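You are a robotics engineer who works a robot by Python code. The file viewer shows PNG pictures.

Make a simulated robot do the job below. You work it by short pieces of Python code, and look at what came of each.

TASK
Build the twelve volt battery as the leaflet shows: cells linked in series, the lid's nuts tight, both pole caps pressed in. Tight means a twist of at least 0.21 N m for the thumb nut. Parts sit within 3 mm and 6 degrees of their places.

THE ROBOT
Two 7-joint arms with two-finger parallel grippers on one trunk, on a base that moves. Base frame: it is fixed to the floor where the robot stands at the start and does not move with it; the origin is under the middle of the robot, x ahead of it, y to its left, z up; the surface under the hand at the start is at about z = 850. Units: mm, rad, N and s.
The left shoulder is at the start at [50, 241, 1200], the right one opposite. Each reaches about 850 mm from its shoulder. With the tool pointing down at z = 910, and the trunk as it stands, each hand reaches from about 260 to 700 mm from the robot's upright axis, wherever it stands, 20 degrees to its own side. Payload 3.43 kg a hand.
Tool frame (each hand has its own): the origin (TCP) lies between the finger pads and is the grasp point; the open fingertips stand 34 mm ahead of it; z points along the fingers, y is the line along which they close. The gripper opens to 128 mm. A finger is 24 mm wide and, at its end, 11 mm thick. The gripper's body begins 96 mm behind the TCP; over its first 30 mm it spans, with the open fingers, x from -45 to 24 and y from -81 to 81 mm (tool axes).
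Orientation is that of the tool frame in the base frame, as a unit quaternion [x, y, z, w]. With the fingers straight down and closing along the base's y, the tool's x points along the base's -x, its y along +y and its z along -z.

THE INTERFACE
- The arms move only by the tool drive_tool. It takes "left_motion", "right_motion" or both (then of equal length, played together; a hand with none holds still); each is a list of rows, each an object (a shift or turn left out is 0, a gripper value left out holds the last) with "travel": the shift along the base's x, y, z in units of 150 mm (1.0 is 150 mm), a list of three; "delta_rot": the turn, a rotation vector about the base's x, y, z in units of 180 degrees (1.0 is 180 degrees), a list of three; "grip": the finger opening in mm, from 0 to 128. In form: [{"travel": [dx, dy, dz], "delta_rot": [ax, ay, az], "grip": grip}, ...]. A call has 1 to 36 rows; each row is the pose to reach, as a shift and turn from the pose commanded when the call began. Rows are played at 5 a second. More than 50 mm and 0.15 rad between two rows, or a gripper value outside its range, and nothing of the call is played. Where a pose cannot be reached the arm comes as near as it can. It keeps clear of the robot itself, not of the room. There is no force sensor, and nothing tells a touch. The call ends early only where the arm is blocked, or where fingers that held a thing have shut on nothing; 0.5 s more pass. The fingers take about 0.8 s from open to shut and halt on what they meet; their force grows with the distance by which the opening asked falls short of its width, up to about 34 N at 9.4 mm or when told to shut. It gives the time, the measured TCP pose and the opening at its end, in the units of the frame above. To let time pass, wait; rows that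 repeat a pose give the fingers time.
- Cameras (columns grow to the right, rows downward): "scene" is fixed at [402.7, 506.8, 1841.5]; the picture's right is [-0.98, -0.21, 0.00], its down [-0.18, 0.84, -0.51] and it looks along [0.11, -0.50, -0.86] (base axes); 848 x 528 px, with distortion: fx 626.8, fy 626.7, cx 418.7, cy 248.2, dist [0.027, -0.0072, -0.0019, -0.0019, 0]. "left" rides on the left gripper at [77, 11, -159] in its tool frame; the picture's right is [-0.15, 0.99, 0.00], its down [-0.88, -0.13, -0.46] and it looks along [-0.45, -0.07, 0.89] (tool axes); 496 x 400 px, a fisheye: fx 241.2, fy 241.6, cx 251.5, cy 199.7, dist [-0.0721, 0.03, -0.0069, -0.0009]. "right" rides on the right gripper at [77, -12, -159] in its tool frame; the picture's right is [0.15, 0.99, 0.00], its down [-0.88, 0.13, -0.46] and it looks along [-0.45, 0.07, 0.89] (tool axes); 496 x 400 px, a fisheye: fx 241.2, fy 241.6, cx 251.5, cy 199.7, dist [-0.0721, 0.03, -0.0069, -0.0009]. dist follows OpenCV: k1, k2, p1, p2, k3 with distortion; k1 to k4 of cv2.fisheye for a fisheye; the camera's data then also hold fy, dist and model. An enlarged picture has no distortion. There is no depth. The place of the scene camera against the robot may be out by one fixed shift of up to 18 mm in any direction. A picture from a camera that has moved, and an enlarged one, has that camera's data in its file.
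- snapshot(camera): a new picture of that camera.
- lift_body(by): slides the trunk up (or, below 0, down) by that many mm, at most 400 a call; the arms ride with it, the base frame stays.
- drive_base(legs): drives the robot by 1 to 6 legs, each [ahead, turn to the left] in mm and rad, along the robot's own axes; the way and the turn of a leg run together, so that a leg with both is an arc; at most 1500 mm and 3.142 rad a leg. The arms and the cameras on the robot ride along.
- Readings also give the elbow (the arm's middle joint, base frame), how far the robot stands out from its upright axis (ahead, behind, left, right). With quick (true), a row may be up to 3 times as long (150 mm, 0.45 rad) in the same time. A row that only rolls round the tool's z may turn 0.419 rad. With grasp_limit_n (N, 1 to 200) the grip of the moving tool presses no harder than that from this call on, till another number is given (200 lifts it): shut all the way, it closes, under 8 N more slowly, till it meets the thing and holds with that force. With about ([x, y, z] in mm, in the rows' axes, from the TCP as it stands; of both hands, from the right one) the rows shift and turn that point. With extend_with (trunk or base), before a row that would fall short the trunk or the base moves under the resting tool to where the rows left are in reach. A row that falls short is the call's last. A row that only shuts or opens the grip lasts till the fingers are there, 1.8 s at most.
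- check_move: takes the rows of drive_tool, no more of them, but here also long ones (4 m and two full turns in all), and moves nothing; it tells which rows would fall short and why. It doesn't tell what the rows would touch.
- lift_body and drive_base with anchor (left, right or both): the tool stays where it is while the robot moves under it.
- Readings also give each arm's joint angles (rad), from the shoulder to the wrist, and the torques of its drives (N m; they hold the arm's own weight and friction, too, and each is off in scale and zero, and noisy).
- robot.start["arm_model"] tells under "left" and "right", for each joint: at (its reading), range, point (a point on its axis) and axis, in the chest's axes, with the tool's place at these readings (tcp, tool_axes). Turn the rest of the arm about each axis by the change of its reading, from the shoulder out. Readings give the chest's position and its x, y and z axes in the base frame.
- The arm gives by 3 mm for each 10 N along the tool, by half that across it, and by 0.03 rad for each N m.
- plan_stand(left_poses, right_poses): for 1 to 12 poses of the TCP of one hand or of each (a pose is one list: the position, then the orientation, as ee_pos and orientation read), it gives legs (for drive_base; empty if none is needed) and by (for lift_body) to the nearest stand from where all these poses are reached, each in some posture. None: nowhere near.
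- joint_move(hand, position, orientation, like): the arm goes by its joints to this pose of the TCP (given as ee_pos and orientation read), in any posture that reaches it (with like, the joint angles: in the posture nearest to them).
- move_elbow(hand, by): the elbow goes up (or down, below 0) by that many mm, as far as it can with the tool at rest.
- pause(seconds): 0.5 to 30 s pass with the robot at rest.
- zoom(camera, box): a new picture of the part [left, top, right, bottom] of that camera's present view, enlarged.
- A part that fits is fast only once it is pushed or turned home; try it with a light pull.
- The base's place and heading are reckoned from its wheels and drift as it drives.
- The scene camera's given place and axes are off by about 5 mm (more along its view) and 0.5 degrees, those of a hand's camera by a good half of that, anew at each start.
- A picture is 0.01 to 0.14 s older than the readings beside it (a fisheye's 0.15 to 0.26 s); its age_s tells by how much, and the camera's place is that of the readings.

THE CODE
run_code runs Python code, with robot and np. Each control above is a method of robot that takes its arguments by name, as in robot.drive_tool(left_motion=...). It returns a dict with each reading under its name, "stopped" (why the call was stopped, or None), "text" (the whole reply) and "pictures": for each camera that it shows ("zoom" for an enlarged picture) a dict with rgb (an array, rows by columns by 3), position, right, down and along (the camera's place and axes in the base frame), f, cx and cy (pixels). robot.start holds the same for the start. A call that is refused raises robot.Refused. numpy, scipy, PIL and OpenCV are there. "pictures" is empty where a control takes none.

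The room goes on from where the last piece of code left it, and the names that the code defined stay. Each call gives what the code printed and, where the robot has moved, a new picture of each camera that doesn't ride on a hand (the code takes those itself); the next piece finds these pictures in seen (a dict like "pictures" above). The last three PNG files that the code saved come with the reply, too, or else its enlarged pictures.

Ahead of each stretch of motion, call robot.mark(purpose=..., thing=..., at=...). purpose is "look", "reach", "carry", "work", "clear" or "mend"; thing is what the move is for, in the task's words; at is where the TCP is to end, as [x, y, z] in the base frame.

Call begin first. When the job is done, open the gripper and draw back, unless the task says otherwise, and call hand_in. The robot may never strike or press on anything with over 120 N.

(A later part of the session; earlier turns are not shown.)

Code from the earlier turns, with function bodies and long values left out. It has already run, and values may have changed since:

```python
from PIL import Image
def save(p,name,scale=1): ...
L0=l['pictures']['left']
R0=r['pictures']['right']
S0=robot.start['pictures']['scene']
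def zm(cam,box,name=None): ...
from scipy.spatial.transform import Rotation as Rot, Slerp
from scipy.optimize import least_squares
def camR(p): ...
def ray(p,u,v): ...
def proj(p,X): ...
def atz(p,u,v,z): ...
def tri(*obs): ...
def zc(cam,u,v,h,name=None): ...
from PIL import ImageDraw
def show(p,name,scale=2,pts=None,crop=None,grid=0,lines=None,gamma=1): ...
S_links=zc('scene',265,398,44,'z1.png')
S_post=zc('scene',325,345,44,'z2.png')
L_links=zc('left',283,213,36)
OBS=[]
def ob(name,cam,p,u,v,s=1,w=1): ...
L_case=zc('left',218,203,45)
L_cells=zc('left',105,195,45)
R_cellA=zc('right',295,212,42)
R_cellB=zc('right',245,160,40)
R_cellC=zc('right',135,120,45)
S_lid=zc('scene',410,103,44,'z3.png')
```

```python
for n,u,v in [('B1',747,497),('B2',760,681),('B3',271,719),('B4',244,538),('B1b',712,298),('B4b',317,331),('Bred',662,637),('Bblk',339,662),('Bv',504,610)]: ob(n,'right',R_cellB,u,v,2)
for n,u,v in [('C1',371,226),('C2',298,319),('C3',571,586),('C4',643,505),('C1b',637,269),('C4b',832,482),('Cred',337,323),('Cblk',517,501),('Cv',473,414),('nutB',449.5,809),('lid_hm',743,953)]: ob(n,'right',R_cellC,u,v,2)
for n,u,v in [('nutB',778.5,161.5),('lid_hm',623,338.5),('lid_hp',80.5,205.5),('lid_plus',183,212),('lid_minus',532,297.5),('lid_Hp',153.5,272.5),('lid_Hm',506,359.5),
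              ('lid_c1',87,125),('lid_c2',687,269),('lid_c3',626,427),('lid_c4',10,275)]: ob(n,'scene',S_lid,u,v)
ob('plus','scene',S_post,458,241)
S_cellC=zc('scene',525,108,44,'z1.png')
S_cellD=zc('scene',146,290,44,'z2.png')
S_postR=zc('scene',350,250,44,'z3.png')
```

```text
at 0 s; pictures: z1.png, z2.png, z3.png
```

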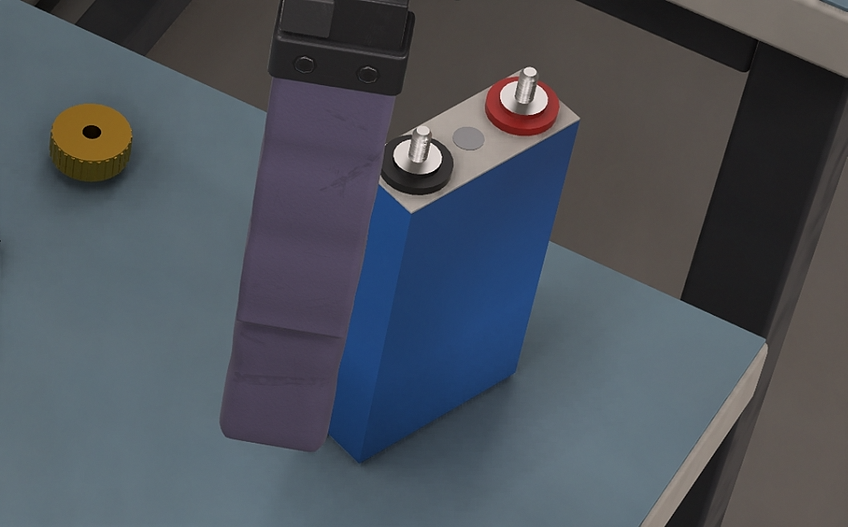

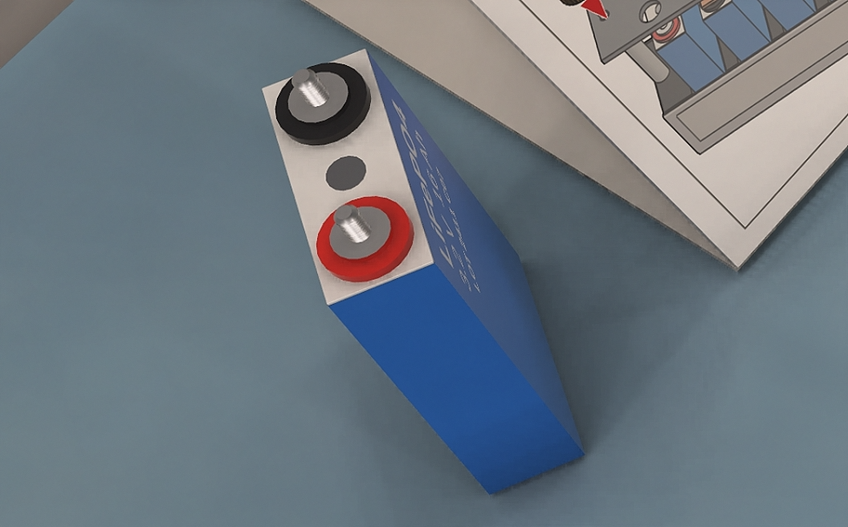

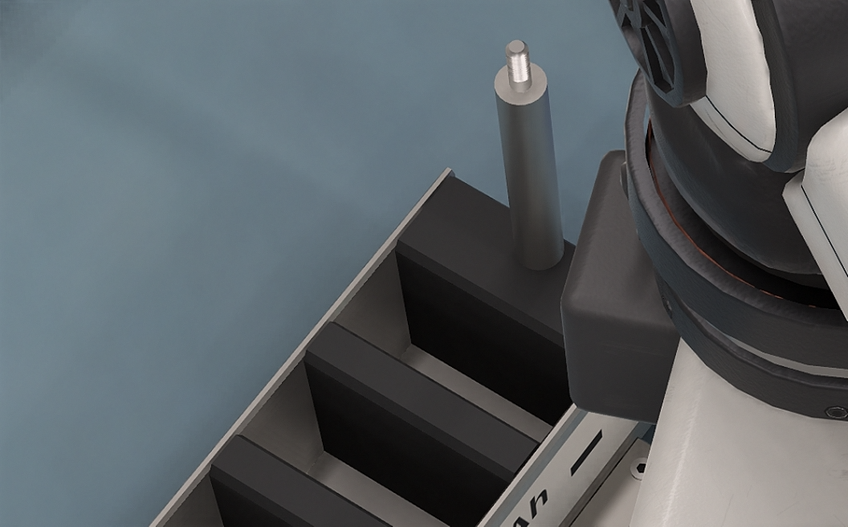

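```python
for n,u,v in [('C1',580,119),('C4',411,213),('C1b',517,373),('C4b',361,463),('Cred',529,72),('Cblk',422,131),('Cv',468.5,138.5)]: ob(n,'scene',S_cellC,u,v)
for n,u,v in [('D1',328,305),('D2',433,262),('D3',366,49),('D4',262,88),('D1b',490,495),('D2b',585,455),('Dred',346,215),('Dblk',303,78),('Dv',346,173)]: ob(n,'scene',S_cellD,u,v)
for n,u,v in [('postRtip',516.5,47.5),('postRsh',521,83.5),('BRtop',447,168)]: ob(n,'scene',S_postR,u,v)
S_red=zc('scene',340,44,44,'z1.png')
S_blk=zc('scene',350,150,44,'z2.png')
S_fing=zc('scene',400,345,44,'z3.png')
```

```text
at 0 s; pictures: z1.png, z2.png, z3.png
```

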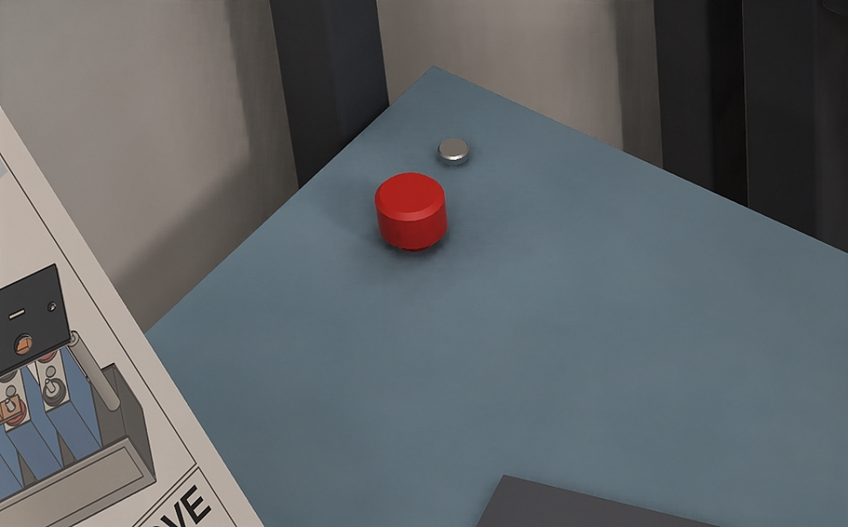

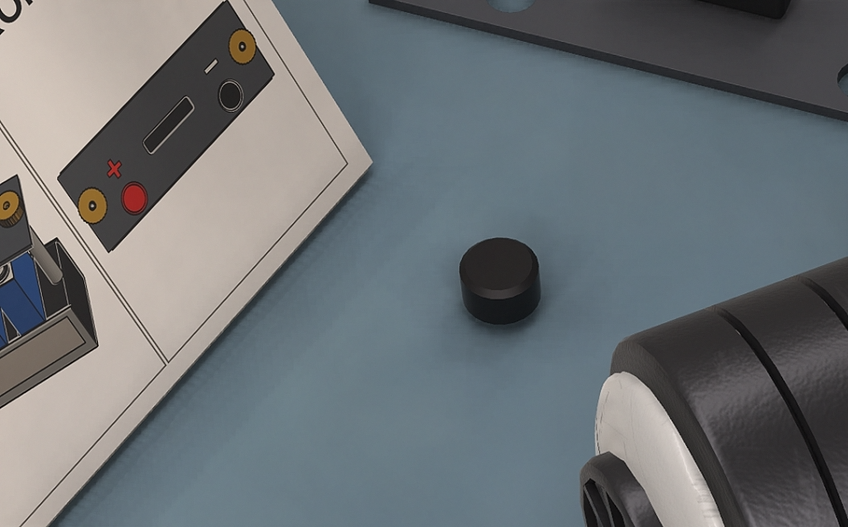

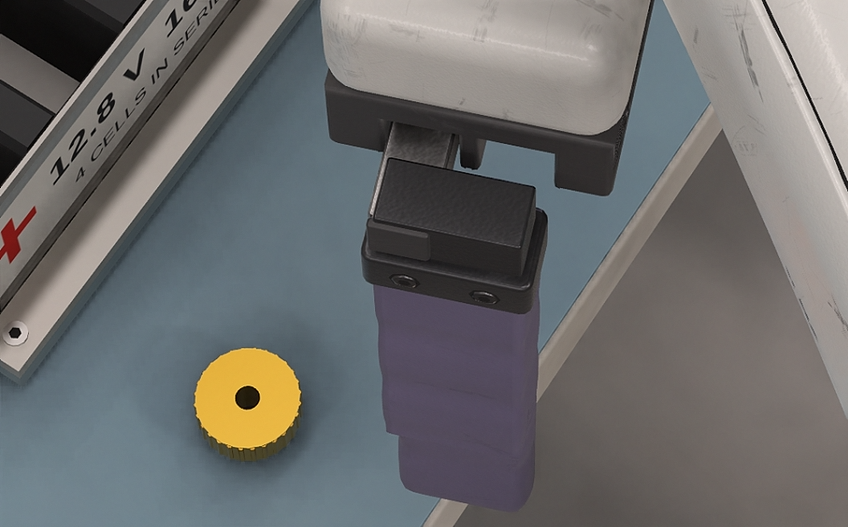

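```python
ob('redcap','scene',S_red,410,193); ob('blackcap','scene',S_blk,499.5,264); ob('tab_far','scene',S_red,434,65); ob('tab_near','scene',S_cellC,765,340)
ob('leafR','scene',S_blk,372,161); ob('leafL','scene',S_cellD,738,268); ob('leafR','left',L_cells,563,903,2)
def adj(p,c):
    q=dict(p); R=camR(p)
    q['position']=np.array(p['position'],float)+R@c[:3]
    R2=R@Rot.from_rotvec(c[3:6]).as_matrix()
    q['right'],q['down'],q['along']=R2.T
    return q
def bundle(OBS,zgroups,extra=None,verbose=True):
    names=sorted({o[0] for o in OBS}); idx={n:i for i,n in enumerate(names)}
    cams=['scene','left','right']
    pre=[]
    for n,c,p,u,v,w in OBS:
        o,d=ray(p,u,v); R=camR(p); dc=R.T@d
        pre.append((idx[n],cams.index(c),o,R,dc,w*(1/0.0004 if c=='scene' else 1/0.0008)))
    X0=np.zeros((len(names),3))
    for n in names:
        o=[x for x in OBS if x[0]==n]
        X0[idx[n]]=atz(*o[0][2:5],880)
    I=np.array([q[0] for q in pre]); C=np.array([q[1] for q in pre]); O=np.array([q[2] for q in pre]); RR=np.array([q[3] for q in pre]); D=np.array([q[4] for q in pre]); W=np.array([q[5] for q in pre])
    sig=np.array([[12]*3+[0.007]*3,[2.2]*3+[0.004]*3,[2.2]*3+[0.004]*3])
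    def res(x,ret=False):
        cp=x[:18].reshape(3,6); X=x[18:].reshape(-1,3)
        Xc=np.einsum('nji,nj->ni',RR,X[I]-O)-cp[C,:3]
        Xc=Rot.from_rotvec(-cp[C,3:]).apply(Xc)
        e=(Xc/np.linalg.norm(Xc,axis=1)[:,None]-D)*W[:,None]
        if ret: return e
        r=[e.ravel(),(cp/sig).ravel(),(X[:,2]-880)/1000]
        for g in zgroups:
            zz=np.array([X[idx[n],2] for n in g if n in idx]); r.append((zz-zz.mean())/0.2)
        if extra: r.append(np.array(extra({n:X[idx[n]] for n in names})))
        return np.concatenate(r)
    s=least_squares(res,np.r_[np.zeros(18),X0.ravel()],x_scale='jac')
    cp=s.x[:18].reshape(3,6); X=s.x[18:].reshape(-1,3)
    e=np.linalg.norm(res(s.x,True),axis=1)
    if verbose: print('cost',s.cost,[(OBS[i][0],OBS[i][1],round(e[i],1)) for i in np.argsort(-e)[:8]]); print(cp*[1,1,1,57.3,57.3,57.3])
    return dict(zip(cams,cp)),{n:X[idx[n]] for n in names}
ZG=[['A1b','A2b','A4b','B1b','B2b','B4b','C1b','C4b','D1b','D2b','FLbot','FRbot','tab_far','tab_near'],
    [c+k for c in 'ABCD' for k in '1234v'],[c+k for c in 'ABCD' for k in ('red','blk')],
    ['l1a','l1b','l2a','l2b','l3a','l3b'],['nutA','nutB'],['redcap','blackcap'],['s1','s2','s3'],['postLtip','postRtip'],['postLsh','postRsh'],['FLtop','FRtop','BLtop','BRtop'],
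    ['lid_'+k for k in ('hm','hp','Hm','Hp','plus','minus','c1','c2','c3','c4')],['leafL','leafR']]
def extra(P):
    r=[]
    for n in ['A1','A2','A4','B1','B2','B4','C1','C4','D1','D2']: r+=list((P[n]-P[n+'b'])[:2]/0.3)
    for a,b in [('postLtip','postLsh'),('postRtip','postRsh'),('FLtop','FLbot'),('FRtop','FRbot')]: r+=list((P[a]-P[b])[:2]/0.3)
    return r
CP,P=bundle(OBS,ZG,extra)
for n in P: print(n,P[n].round(1))
```

```text
cost 22.274822083745885 [('blackcap', 'left', np.float64(1.9)), ('blackcap', 'scene', np.float64(1.6)), ('FRbot', 'right', np.float64(1.5)), ('FLtop', 'scene', np.float64(1.5)), ('FRtop', 'right', np.float64(1.4)), ('B1', 'left', np.float64(1.2)), ('C1b', 'right', np.float64(1.1)), ('FLbot', 'left', np.float64(1.0))]
[[-0.485 12.382 12.615  0.19   0.349 -0.001]
 [ 0.422 -0.429 -2.524 -0.104 -0.128 -0.081]
 [-0.988  0.51   1.929  0.161 -0.064  0.05 ]]
A1 [499.4 -66.4 962.2]
A1b [499.4 -66.3 843.9]
A2 [516.9 -45.8 962.3]
A2b [516.9 -45.9 843.9]
A3 [571.1 -91.2 962.3]
A4 [ 553.3 -112.1  962.3]
A4b [ 553.4 -112.   843.9]
Ablk [518.1 -64.7 978.3]
Ared [552.  -93.3 978.2]
Av [535.1 -79.2 962.3]
B1 [ 446.9 -128.7  962.2]
B1b [ 446.9 -128.7  843.9]
B2 [ 473.2 -122.4  962.3]
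B2b [ 473.2 -122.5  843.9]
B3 [ 489.4 -191.3  962.3]
B4 [ 462.9 -197.6  962.3]
B4b [ 462.9 -197.5  843.9]
BLtop [706.1 168.7 903.4]
BRtop [628.8 -34.5 903.4]
Bblk [ 473.1 -181.8  978.2]
Bred [ 463.1 -138.6  978.3]
Bv [ 468.1 -160.1  962.3]
C1 [ 335.8 -405.   962.2]
C1b [ 335.8 -405.1  843.9]
C2 [ 356.  -423.7  962.3]
C3 [ 403.5 -371.   962.3]
C4 [ 383.3 -352.8  962.2]
C4b [ 383.3 -352.9  843.9]
Cblk [ 384.5 -372.2  978.2]
Cred [ 354.7 -405.   978.2]
Cv [ 369.6 -388.6  962.3]
D1 [915.7 182.4 962.3]
D1b [915.7 182.4 843.9]
D2 [894.7 165.3 962.3]
D2b [894.7 165.4 843.9]
D3 [938.9 110.  962.3]
D4 [960.4 126.8 962.3]
Dblk [941.1 128.9 978.2]
Dred [912.8 163.7 978.2]
Dv [927.8 145.8 962.3]
FLbot [633.7 196.  843.8]
FLtop [634.  196.1 903.4]
FRbot [556.6  -7.4 843.9]
FRtop [556.7  -7.6 903.4]
blackcap [ 677.1 -261.9  847.6]
l1a [607.6 273.9 845.4]
l1b [648.4 258.8 845.4]
l2a [707.7 215.2 845.4]
l2b [735.5 248.3 845.4]
l3a [734.4 303.8 845.4]
l3b [775.8 290.6 845.4]
leafL [874.6 101.2 845. ]
leafR [ 731.5 -299.4  845. ]
lid_Hm [ 574.7 -370.4  846.3]
lid_Hp [ 704.3 -383.7  846.3]
lid_c1 [ 746.  -448.5  846.3]
lid_c2 [ 521.  -425.6  846.3]
lid_c3 [ 528.2 -349.1  846.3]
lid_c4 [ 753.3 -371.8  846.3]
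lid_hm [ 536.7 -388.5  846.3]
lid_hp [ 737.5 -409.5  846.3]
lid_minus [ 571.6 -400.7  846.3]
lid_plus [ 701.3 -414.3  846.3]
nutA [547.9 178.7 857.3]
nutB [ 497.  -473.   857.3]
plus [617.9 156.4 878.6]
postLsh [667.4 174.4 988.8]
postLtip [ 667.4  174.4 1005.6]
postRsh [595.5 -13.8 988.8]
postRtip [ 595.5  -13.9 1005.6]
redcap [ 819.1 -583.5  847.6]
s1 [685.8 185.9 852.1]
s2 [661.3 195.2 852.1]
s3 [615.2 172.1 852.1]
tab_far [ 831.6 -660.6  843.9]
tab_near [ 252.8 -438.1  843.9]
at 0 s; pictures: none, as the robot has not moved
```

```python
R_DOWN=Rot.from_quat([0,1,0,0])
def ori(psi,tilt=0,tdir=0):
    # yaw psi (deg) from the default; fingers lean by tilt (deg) toward base direction tdir (deg)
    R=Rot.from_euler('z',psi,degrees=True)*R_DOWN
    if tilt:
        t=np.radians(tdir); ax=np.array([np.sin(t),-np.cos(t),0])
        R=Rot.from_rotvec(ax*np.radians(tilt))*R
    return R
print(ori(0,20,0).apply([0,0,1]))
def pose(p,R): return [float(x) for x in list(p)+list(R.as_quat())]
e1=np.array([np.cos(np.radians(-21)),np.sin(np.radians(-21))]); e2=np.array([-e1[1],e1[0]])
def endof(legs,x=0,y=0,h=0):
    for a,t in legs:
        if abs(t)<1e-6: x+=a*np.cos(h); y+=a*np.sin(h)
        else:
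            x+=a/t*(np.sin(h+t)-np.sin(h)); y+=-a/t*(np.cos(h+t)-np.cos(h)); h+=t
    return np.array([x,y]),np.degrees(h),np.array([x,y])@e1,np.array([x,y])@e2
for nm,kw in [('D',dict(left_poses=[pose([925,146,960],ori(39))])),
           ('red',dict(right_poses=[pose([812,-565,888],ori(-111))])),
           ('all-red',dict(left_poses=[pose([925,146,960],ori(39)),pose([925,146,1100],ori(39)),pose([655,140,1050],ori(69)),pose([548,179,885],ori(69))],right_poses=[pose([640,100,1050],ori(-111)),pose([370,-389,960],ori(-222)),pose([637,-399,890],ori(-185))])),
           ('all',dict(left_poses=[pose([925,146,960],ori(39))],right_poses=[pose([812,-565,888],ori(-111))]))]:
    try:
        r=robot.plan_stand(**kw); print(nm,r['text'])
        if r.get('legs'): print(endof(r['legs']))
    except Exception as e: print(nm,e)
zm('scene',[540,0,848,480],'z1.png')
show(zm('left',[60,0,260,130]),'z2.png',2)
show(zm('right',[230,0,440,130]),'z3.png',2)
```

```text
[ 0.342  0.    -0.94 ]
D legs: [[0.0, 0.464], [335.4, 0.0], [0.0, -0.988]]
by: 0.0
(array([299.938, 150.101]), np.float64(-30.02298846485514), np.float64(226.22481042639572), np.float64(247.6196582413063))
red legs: None
by: None
all-red legs: [[0.0, 0.464], [335.4, 0.0], [0.0, -0.726]]
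by: 0.0
(array([299.938, 150.101]), np.float64(-15.011494232427566), np.float64(226.22481042639572), np.float64(247.6196582413063))
all legs: None
by: None
at 0 s; pictures: scene, z1.png, z2.png, z3.png
```

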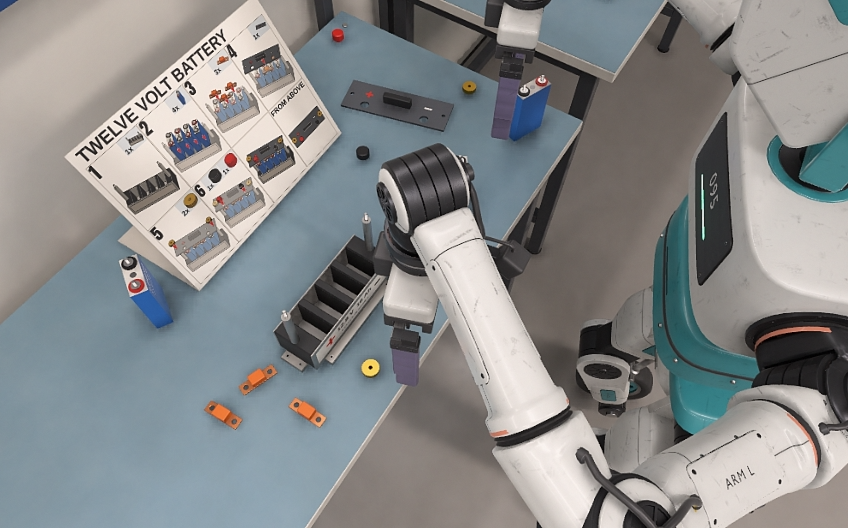

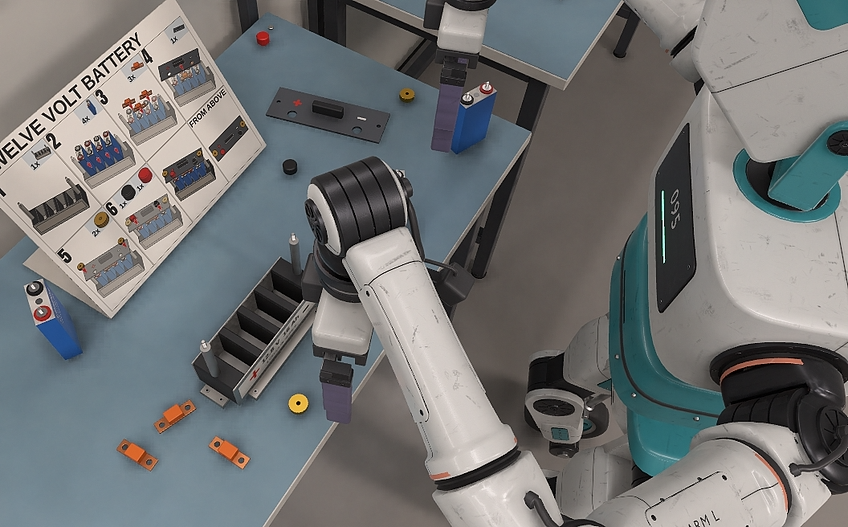

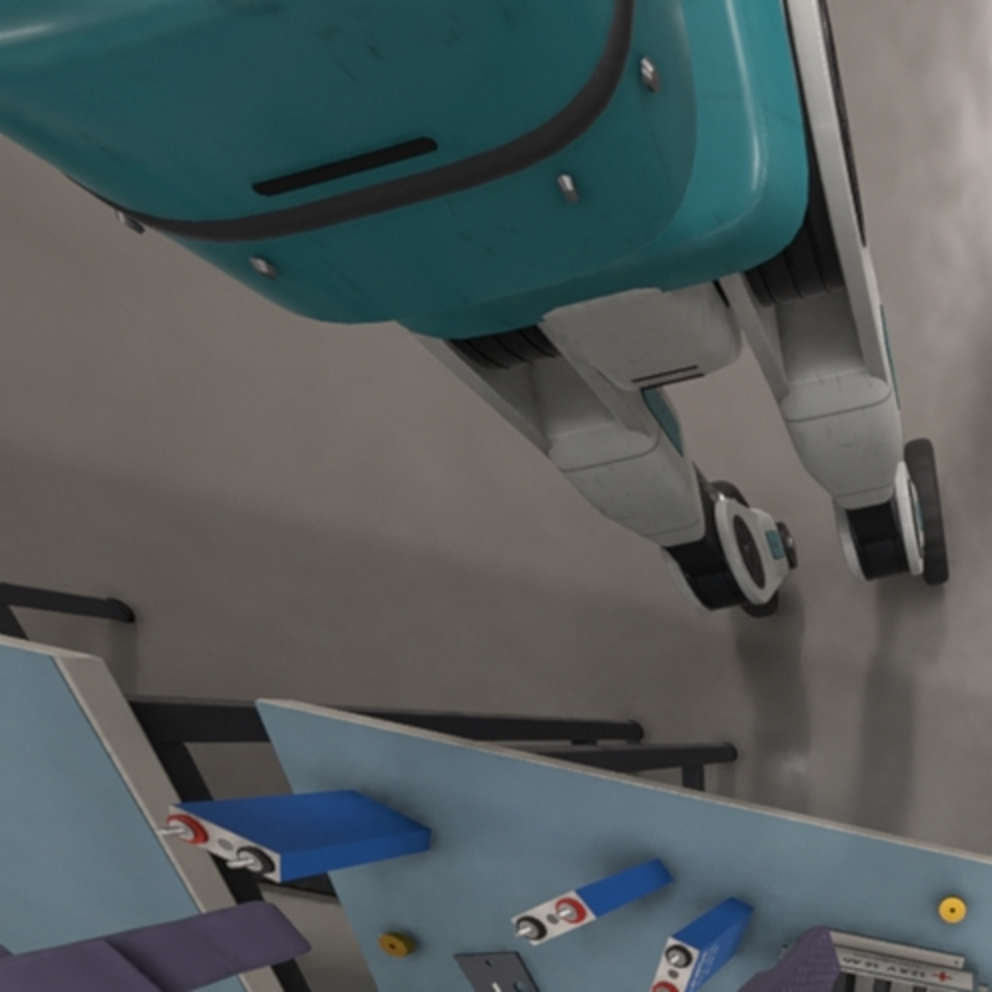

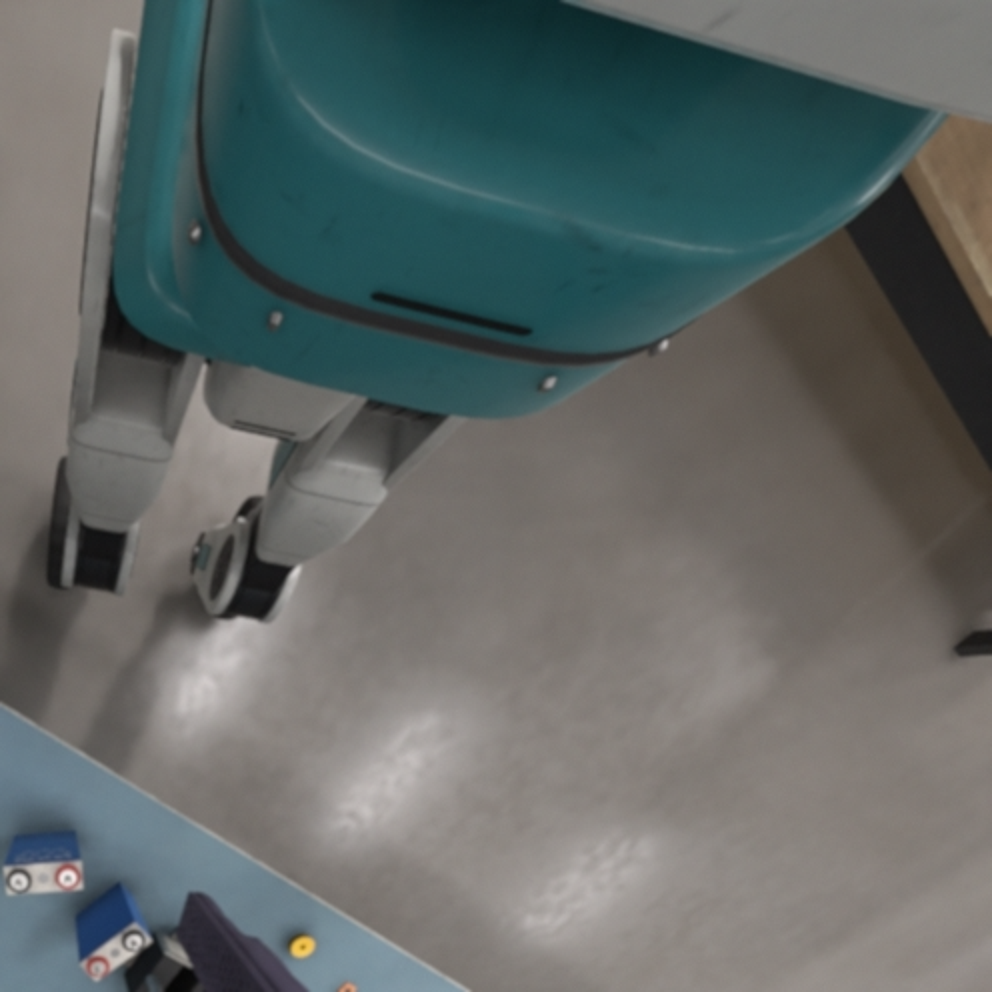

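```python
a=adj(zm('left',[60,0,260,130]),CP['left']); b=adj(zm('right',[230,0,440,130]),CP['right'])
for (u,v),(u2,v2) in zip([(127,218),(263,266),(567,187),(648,73),(256,189),(436,145),(636,383)],[(196,231),(276,318),(548,383),(661,346),(374,296),(530,331),(233,423)]):
    print(tri((a,u/2,v/2),(b,u2/2,v2/2)))
AM=robot.start['arm_model']
def fk(hand,q,full=False):
    m=AM[hand]; R=np.eye(3); t=np.zeros(3); pts=[]
    for i in range(7):
        ax=np.array(m['axis'][i]); ax/=np.linalg.norm(ax); p=np.array(m['point'][i])
        pts.append(R@p+t)
        Ri=Rot.from_rotvec(ax*(q[i]-m['at'][i])).as_matrix()
        t=R@(p-Ri@p)+t; R=R@Ri
    pos=R@np.array(m['tcp'])+t; Rt=R@np.array(m['tool_axes']).T
    return (pos,Rt,pts) if full else (pos,Rt)
for h in ('left','right'):
    pp=np.array(AM[h]['point']); print(np.linalg.norm(pp[3]-pp[1]),np.linalg.norm(pp[5]-pp[3]))
    q=np.array(AM[h]['at'])
    for q4 in (0.035,0.2,0.4,0.6,0.8,1.0,2.5):
        q[3]=q4; _,_,pts=fk(h,q,True); print(q4,np.linalg.norm(pts[5]-pts[1]).round(1),end='; ')
    print()
def ik(hand,p,R,chest,head,q0=None,margin=0.05):
    Rz=Rot.from_euler('z',head,degrees=True)
    pc=Rz.inv().apply(np.array(p,float)-chest); Rc=(Rz.inv()*R).as_matrix()
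    m=AM[hand]; rg=np.array(m['range']); q0=np.array(m['at'] if q0 is None else q0)
    lo,hi=rg[:,0]+margin,rg[:,1]-margin; q0=np.clip(q0,lo+1e-3,hi-1e-3)
    def f(q):
        a,b=fk(hand,q); return np.r_[a-pc,Rot.from_matrix(b@Rc.T).as_rotvec()*300,(q-q0)*1.0]
    s=least_squares(f,q0,bounds=(lo,hi))
    return s.x,np.linalg.norm(s.fun[:6])
def T(a,b,z): return np.r_[a*e1+b*e2,z]
# leaflet top corners: above the bottom corners, leaning back along e1
Sa=adj(S0,CP['scene'])
for (u,v),n in [((66,155),'leafL'),((256,-3),'leafR')]:
    o,d=ray(Sa,u,v); t=((P[n]-o)[:2]@e2)/(d[:2]@e2); X=o+t*d; print(n,X,X[:2]@e1,X[:2]@e2)
X=atz(Sa,118,242,845); print('foot',X[:2]@e1,X[:2]@e2)
```

```text
(array([ 113.292, -131.003,  992.005]), [0.04, 0.04])
(array([134.144, -81.204, 991.247]), [0.19, 0.19])
(array([134.912,  74.951, 991.495]), [0.24, 0.24])
(array([114.208, 125.122, 992.475]), [0.07, 0.07])
(array([ 135.053,  -43.661, 1017.247]), [0.24, 0.24])
(array([ 134.483,   37.711, 1015.942]), [0.58, 0.58])
(array([ 56.479, -33.339, 732.131]), [0.29, 0.29])
310.6466803299208 300.7179741884412
0.035 610.7; 0.2 611.0; 0.4 605.8; 0.6 594.6; 0.8 577.4; 1.0 554.5; 2.5 230.4; 
310.61310339391673 300.636957142664
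0.035 610.5; 0.2 610.9; 0.4 605.7; 0.6 594.5; 0.8 577.4; 1.0 554.5; 2.5 230.5; 
leafL [1013.331   47.88  1112.101] 928.8672281340944 407.8452766608954
leafR [ 873.633 -353.904 1101.313] 942.4344815520263 -17.31554320973446
foot 971.0964935254445 414.2800493742346
at 0 s; pictures: 040_zoom.png, 041_zoom.png
```

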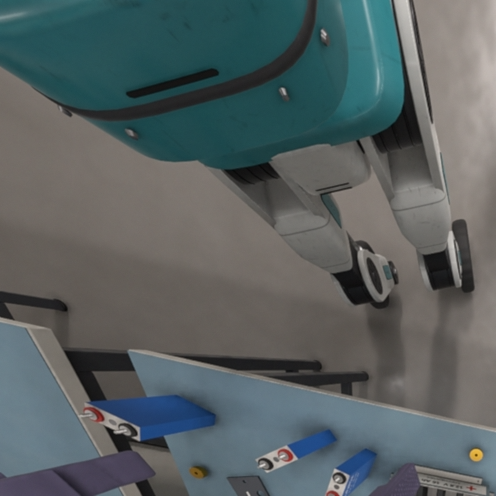

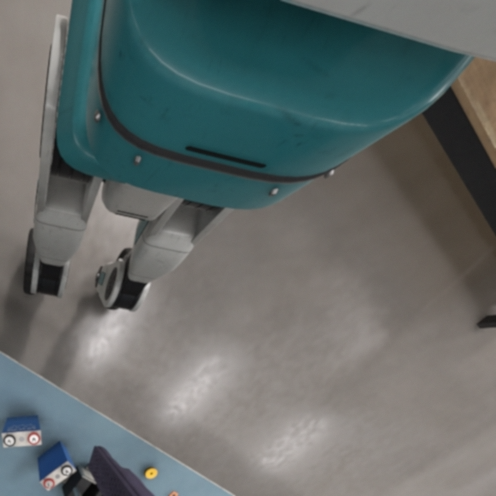

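```python
def chk(s1,s2,hd,items):
    chest=T(s1,s2,1200); head=hd-21
    for nm,h,p,R in items:
        q0=np.array(AM[h]['at']); q0[0]=1.5; q0[5]=1.57; q0[6]=0; q0[2]=-1.5;q0[4]=-1.5
        q,e=ik(h,p,R,chest,head,q0); print(nm,h,q.round(2),round(e,1))
chk(160,160,-10,[('D','left',[925,146,965],ori(39)),('Dup','left',[925,146,1045],ori(39)),('s1','left',T(560,366,1060),ori(69)),
  ('C','right',[370,-389,965],ori(-222)),('B','right',[468,-160,965],ori(-167)),('A','right',[535,-79,965],ori(-130)),('s2','right',T(560,323,1060),ori(-111)),('s2hi','right',T(560,323,1120),ori(-111)),('s4','right',T(560,237,1060),ori(-111)),
  ('l1','left',[628,266,882],ori(160)),('l2','left',[722,232,882],ori(50)),('l3','left',[755,297,882],ori(162)),('nutA','left',[548,179,882],ori(100))])
LF1=zc('left',172,200,33); LF2=zc('left',332,180,33); RF1=zc('right',168,175,33); RF2=zc('right',330,195,33)
Image.fromarray(np.vstack([np.hstack([LF1['rgb'],LF2['rgb']]),np.hstack([RF1['rgb'],RF2['rgb']])])).save('z1.png')
st=robot.start
for h,ps in (('left',(LF1,LF2)),('right',(RF1,RF2))):
    Rt=Rot.from_quat(st[h+'_orientation']); p0=np.array(st[h+'_ee_pos'])
    for p,sy in zip(ps,(-1,1)):
        print(h,sy,proj(p,p0+Rt.apply([[12,64*sy,34],[-12,64*sy,34]])).round(1).tolist(),proj(adj(p,CP[h]),p0+Rt.apply([[12,64*sy,34],[-12,64*sy,34]])).round(1).tolist())
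print(robot.snapshot(camera='left')['text'])
```

```text
D left [ 1.56  0.76 -1.55  0.91 -1.59  1.58 -1.77] 0.0
Dup left [ 1.7   0.73 -1.53  0.86 -1.58  1.73 -1.79] 0.0
s1 left [ 1.68  1.14 -1.35  2.15 -1.35  1.81 -0.35] 0.0
C right [ 1.51  1.26 -1.5   2.06 -1.58  1.59  0.99] 0.0
B right [ 1.53  0.53 -1.53  2.08 -1.59  1.61  0.78] 0.0
A right [ 1.55  0.18 -1.55  1.78 -1.59  1.59  0.19] 0.0
s2 right [ 1.87 -0.35 -1.57  1.15 -1.28  1.51 -0.24] 37.7
s2hi right [ 2.03 -0.35 -1.57  1.09 -1.12  1.54 -0.29] 40.5
s4 right [ 1.73 -0.24 -1.43  1.25 -1.45  1.71 -0.24] 0.0
l1 left [ 1.34  1.64 -1.69  2.37 -1.82  1.32  0.95] 0.0
l2 left [ 1.37  1.39 -1.63  2.01 -1.71  1.36 -1.09] 0.0
l3 left [ 1.36  1.51 -1.62  1.89 -1.66  1.33  0.61] 0.0
nutA left [ 1.45  1.22 -1.84  2.46 -1.86  1.37  0.42] 21.3
left -1 [[314.2, 103.6], [363.1, 260.6]] [[320.8, 105.1], [368.9, 260.0]]
left 1 [[166.2, 115.0], [167.4, 281.0]] [[161.3, 119.3], [162.7, 283.2]]
right -1 [[352.7, 154.1], [351.8, 317.9]] [[357.5, 152.4], [356.4, 317.9]]
right 1 [[194.5, 138.7], [145.1, 296.7]] [[208.3, 137.4], [158.1, 297.1]]
taken
at 0 s; pictures: z1.png
```

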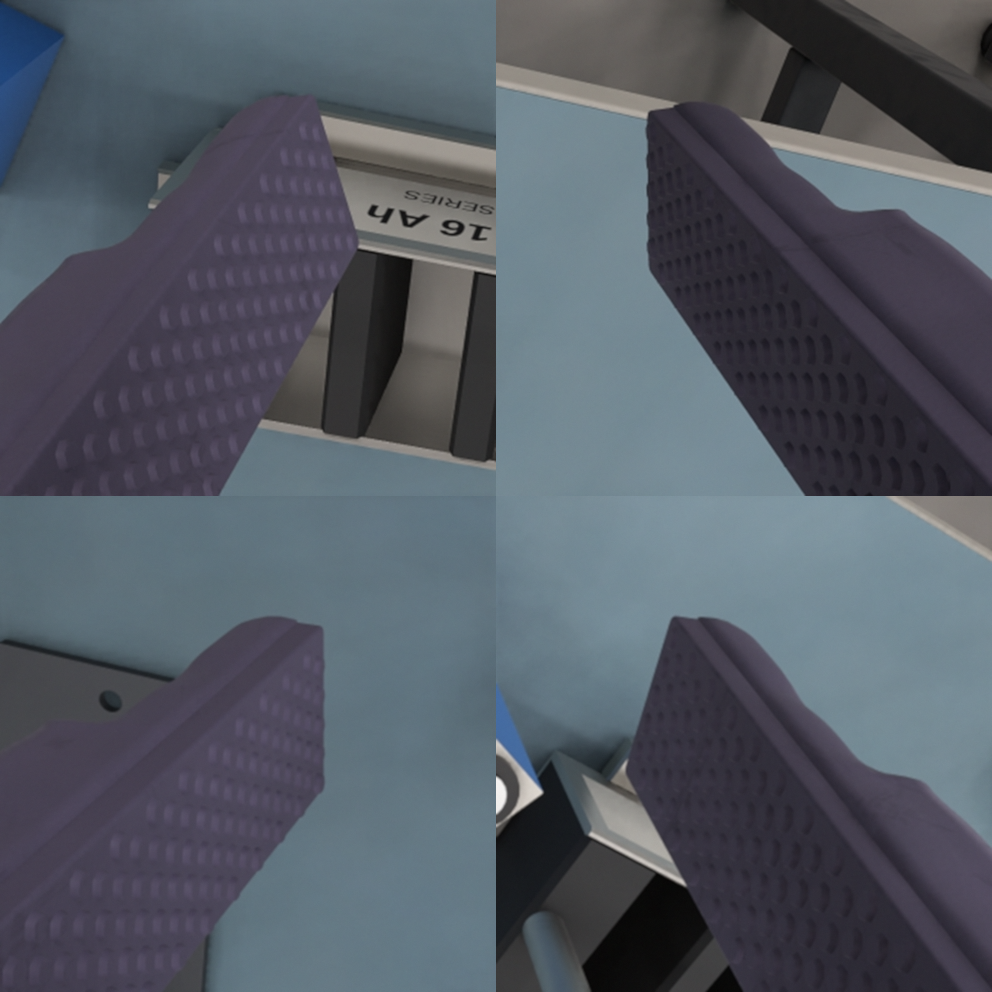

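```python
FOBS=[('left',LF1,(1,-1),314,97),('left',LF1,(-1,-1),360,243),('left',LF2,(1,1),153,112),('left',LF2,(-1,1),153,268),
      ('right',RF1,(1,-1),323,132),('right',RF1,(-1,-1),325,293),('right',RF2,(1,1),180,121),('right',RF2,(-1,1),131,277)]
goal=T(175,200,0)[:2]; hg=np.radians(-26)
mk=lambda x:[[35,x[0]],[x[1],0],[45,hg-x[0]]]
s=least_squares(lambda x:endof(mk(x))[0]-goal,[0.6,180]); legs=[[float(a),float(b)] for a,b in mk(s.x)]; print(legs,endof(legs))
robot.mark(purpose='reach',thing='cell',at=[925,146,965])
cur=robot.drive_base(legs=legs); print(cur['text'])
l=robot.snapshot(camera='left'); r=robot.snapshot(camera='right'); print(l.keys())
L1=l['pictures']['left']; R1=r['pictures']['right']
show(L1,'l.png'); show(R1,'r.png')
for h,p,p0 in (('left',L1,L0),('right',R1,R0)):
    for rd,pp in ((cur,p),(robot.start,p0)):
        Rt=Rot.from_quat(rd[h+'_orientation']); print(h,Rt.inv().apply(pp['position']-np.array(rd[h+'_ee_pos'])),(Rt.inv()*Rot.from_matrix(camR(pp))).as_rotvec(degrees=True))
```

```text
[[35.0, 0.60608589588256], [193.89016132978352, 0.0], [45.0, -1.0598715014010858]] (array([235.05 , 124.002]), np.float64(-26.000000000000004), np.float64(175.0), np.float64(200.0000000000002))
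clock: 6.0
left_ee_pos: [739.8, 97.7, 1173.9]
left_orientation: [0.244, 0.97, 0.0, 0.0]
left_gripper_width: 128.1
left_joint angles: [2.026, 0.7, -1.548, 1.555, -1.215, 1.885, -2.224]
left_joint torques: [11.96, -1.23, 6.17, -1.2, -0.02, -0.1, -0.16]
left_elbow: [677.1, 373.0, 1311.9]
right_ee_pos: [522.4, -202.4, 1187.9]
right_orientation: [0.244, 0.97, 0.0, 0.0]
right_gripper_width: 128.1
right_joint angles: [1.887, 0.6, -1.255, 1.696, -1.218, 2.011, -1.923]
right_joint torques: [12.07, -1.06, 5.01, -1.14, 0.18, 0.07, -0.03]
right_elbow: [309.8, -365.5, 1286.2]
trunk travel left (down, up): [-372.0, 29.0]
robot x, y, heading: [231.5, 131.3, -0.493]
stands out: [509.0, 280.0, 489.0, 469.0]
chest position: [232.2, 130.1, 1200.0]
chest axes: [[0.8807, -0.4736, 0.0001], [0.4736, 0.8807, -0.0003], [0.0001, 0.0004, 1.0]]
dict_keys(['stopped', 'text', 'taken', 'pictures'])
left [  76.453   11.948 -158.9  ] [-19.937 -23.199  96.358]
left [  78.8     11.081 -159.322] [-20.074 -23.07   96.436]
right [  78.442  -11.822 -159.6  ] [-22.525 -19.31   80.058]
right [  78.724  -11.743 -158.   ] [-22.313 -19.333  80.001]
at 6 s; pictures: scene, l.png, r.png
```

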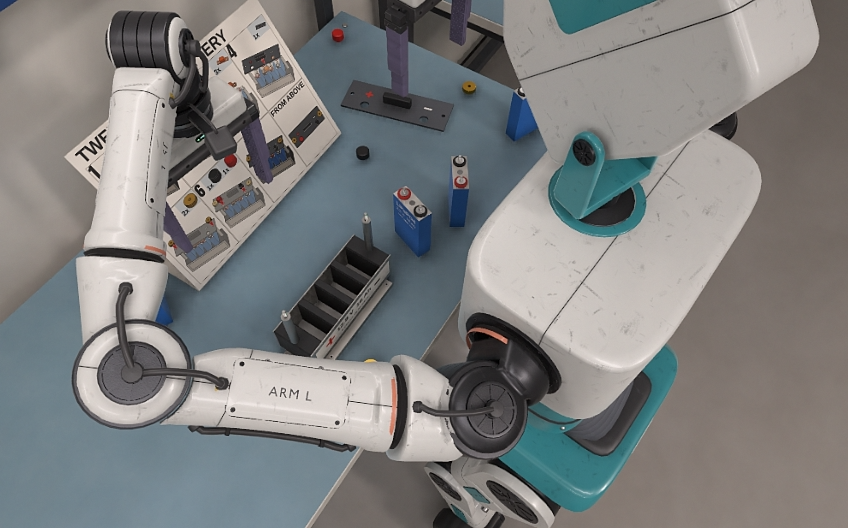

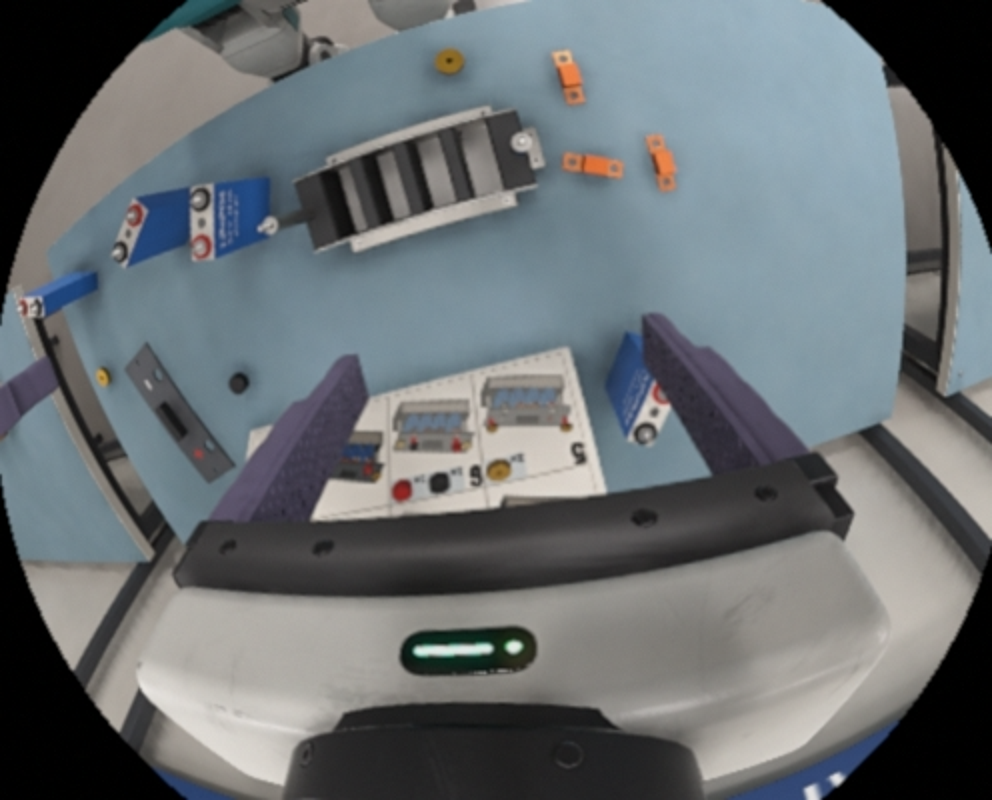

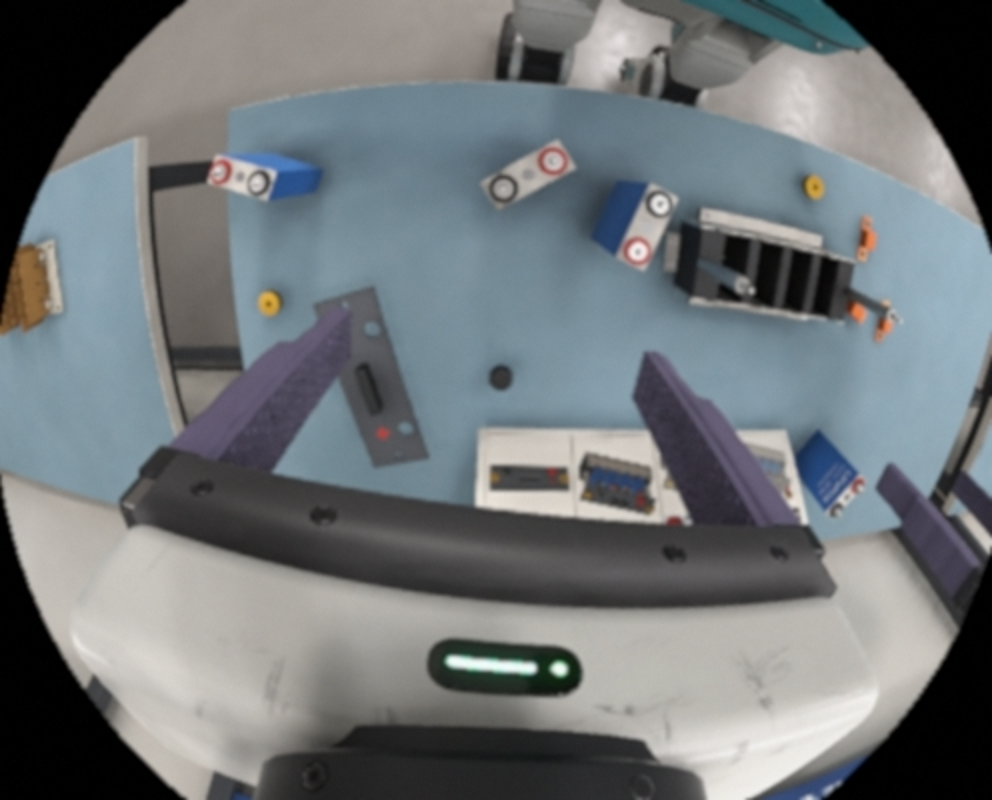

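```python
SHOTS={}
def shot(hand,stand,rd,p):
    key=(hand,)+tuple(np.round(p['position'],1))
    SHOTS[key]=dict(hand=hand,stand=stand,tp=np.array(rd[hand+'_ee_pos'],float),tR=Rot.from_quat(rd[hand+'_orientation']),cp=np.array(p['position'],float),cR=Rot.from_matrix(camR(p)))
    return key
shot('left',0,robot.start,L0); shot('right',0,robot.start,R0); shot('left',1,cur,L1); shot('right',1,cur,R1)
print(cur['left_orientation'],l['taken'])
L1a=zc('left',268,62,45); show(L1a,'z1.png')
L1b=zc('left',165,100,45); show(L1b,'z2.png',gamma=0.7)
L1c=zc('left',310,192,36); show(L1c,'z3.png')
print(L1a['position'],L1['position'])
```

```text
[0.244, 0.97, 0.0, 0.0] 
[ 678.1  144.4 1332.8] [ 678.1  144.4 1332.8]
at 6 s; pictures: z1.png, z2.png, z3.png
```

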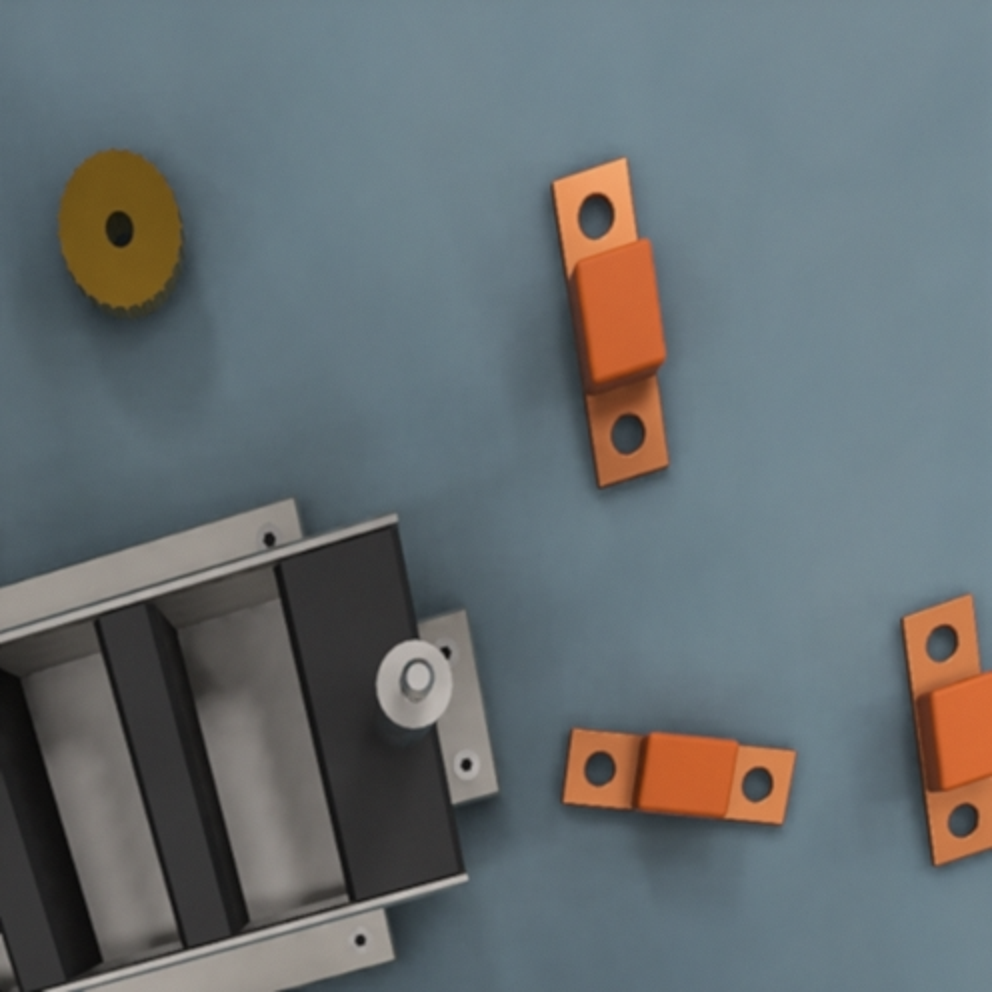

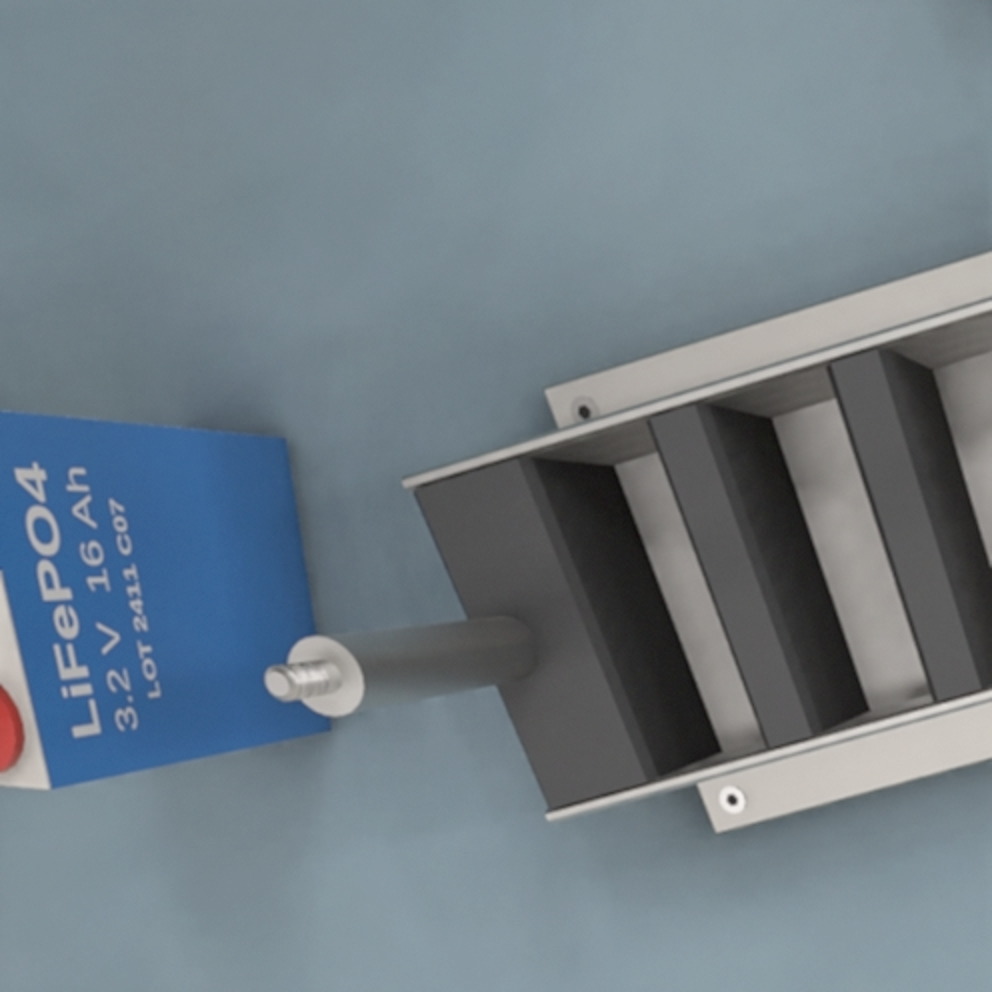

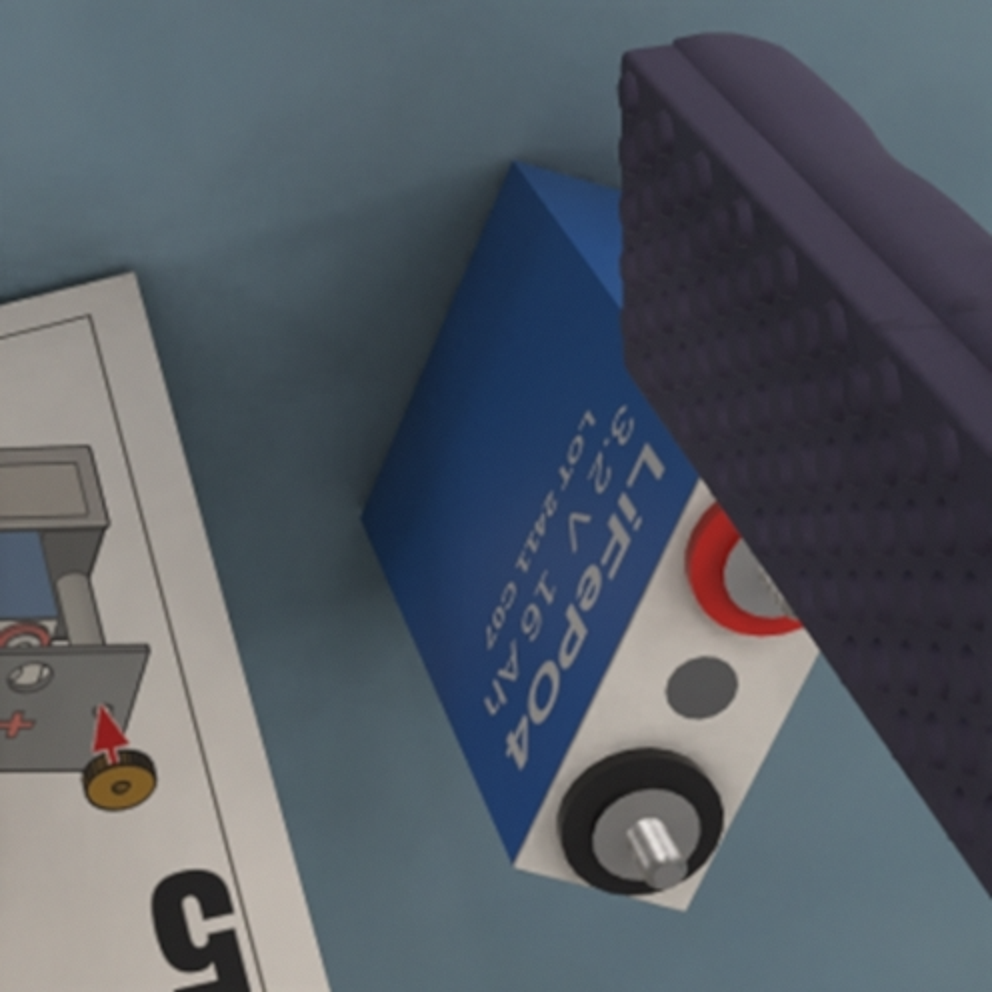

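```python
R1a=zc('right',345,125,48); show(R1a,'z1.png')
R1b=zc('right',208,188,52); show(R1b,'z2.png')
R1c=zc('right',264,88,33); R1d=zc('right',132,90,33); R1e=zc('right',418,110,33); R1f=zc('right',415,235,33)
def mont(ps,name,gamma=1):
    a=np.vstack([np.hstack([ps[0]['rgb'],ps[1]['rgb']]),np.hstack([ps[2]['rgb'],ps[3]['rgb']])]) if len(ps)==4 else np.hstack([p['rgb'] for p in ps])
    Image.fromarray((255*(a/255.)**gamma).astype(np.uint8)).save(name)
mont([R1c,R1d,R1e,R1f],'z3.png')
```

```text
at 6 s; pictures: z1.png, z2.png, z3.png
```

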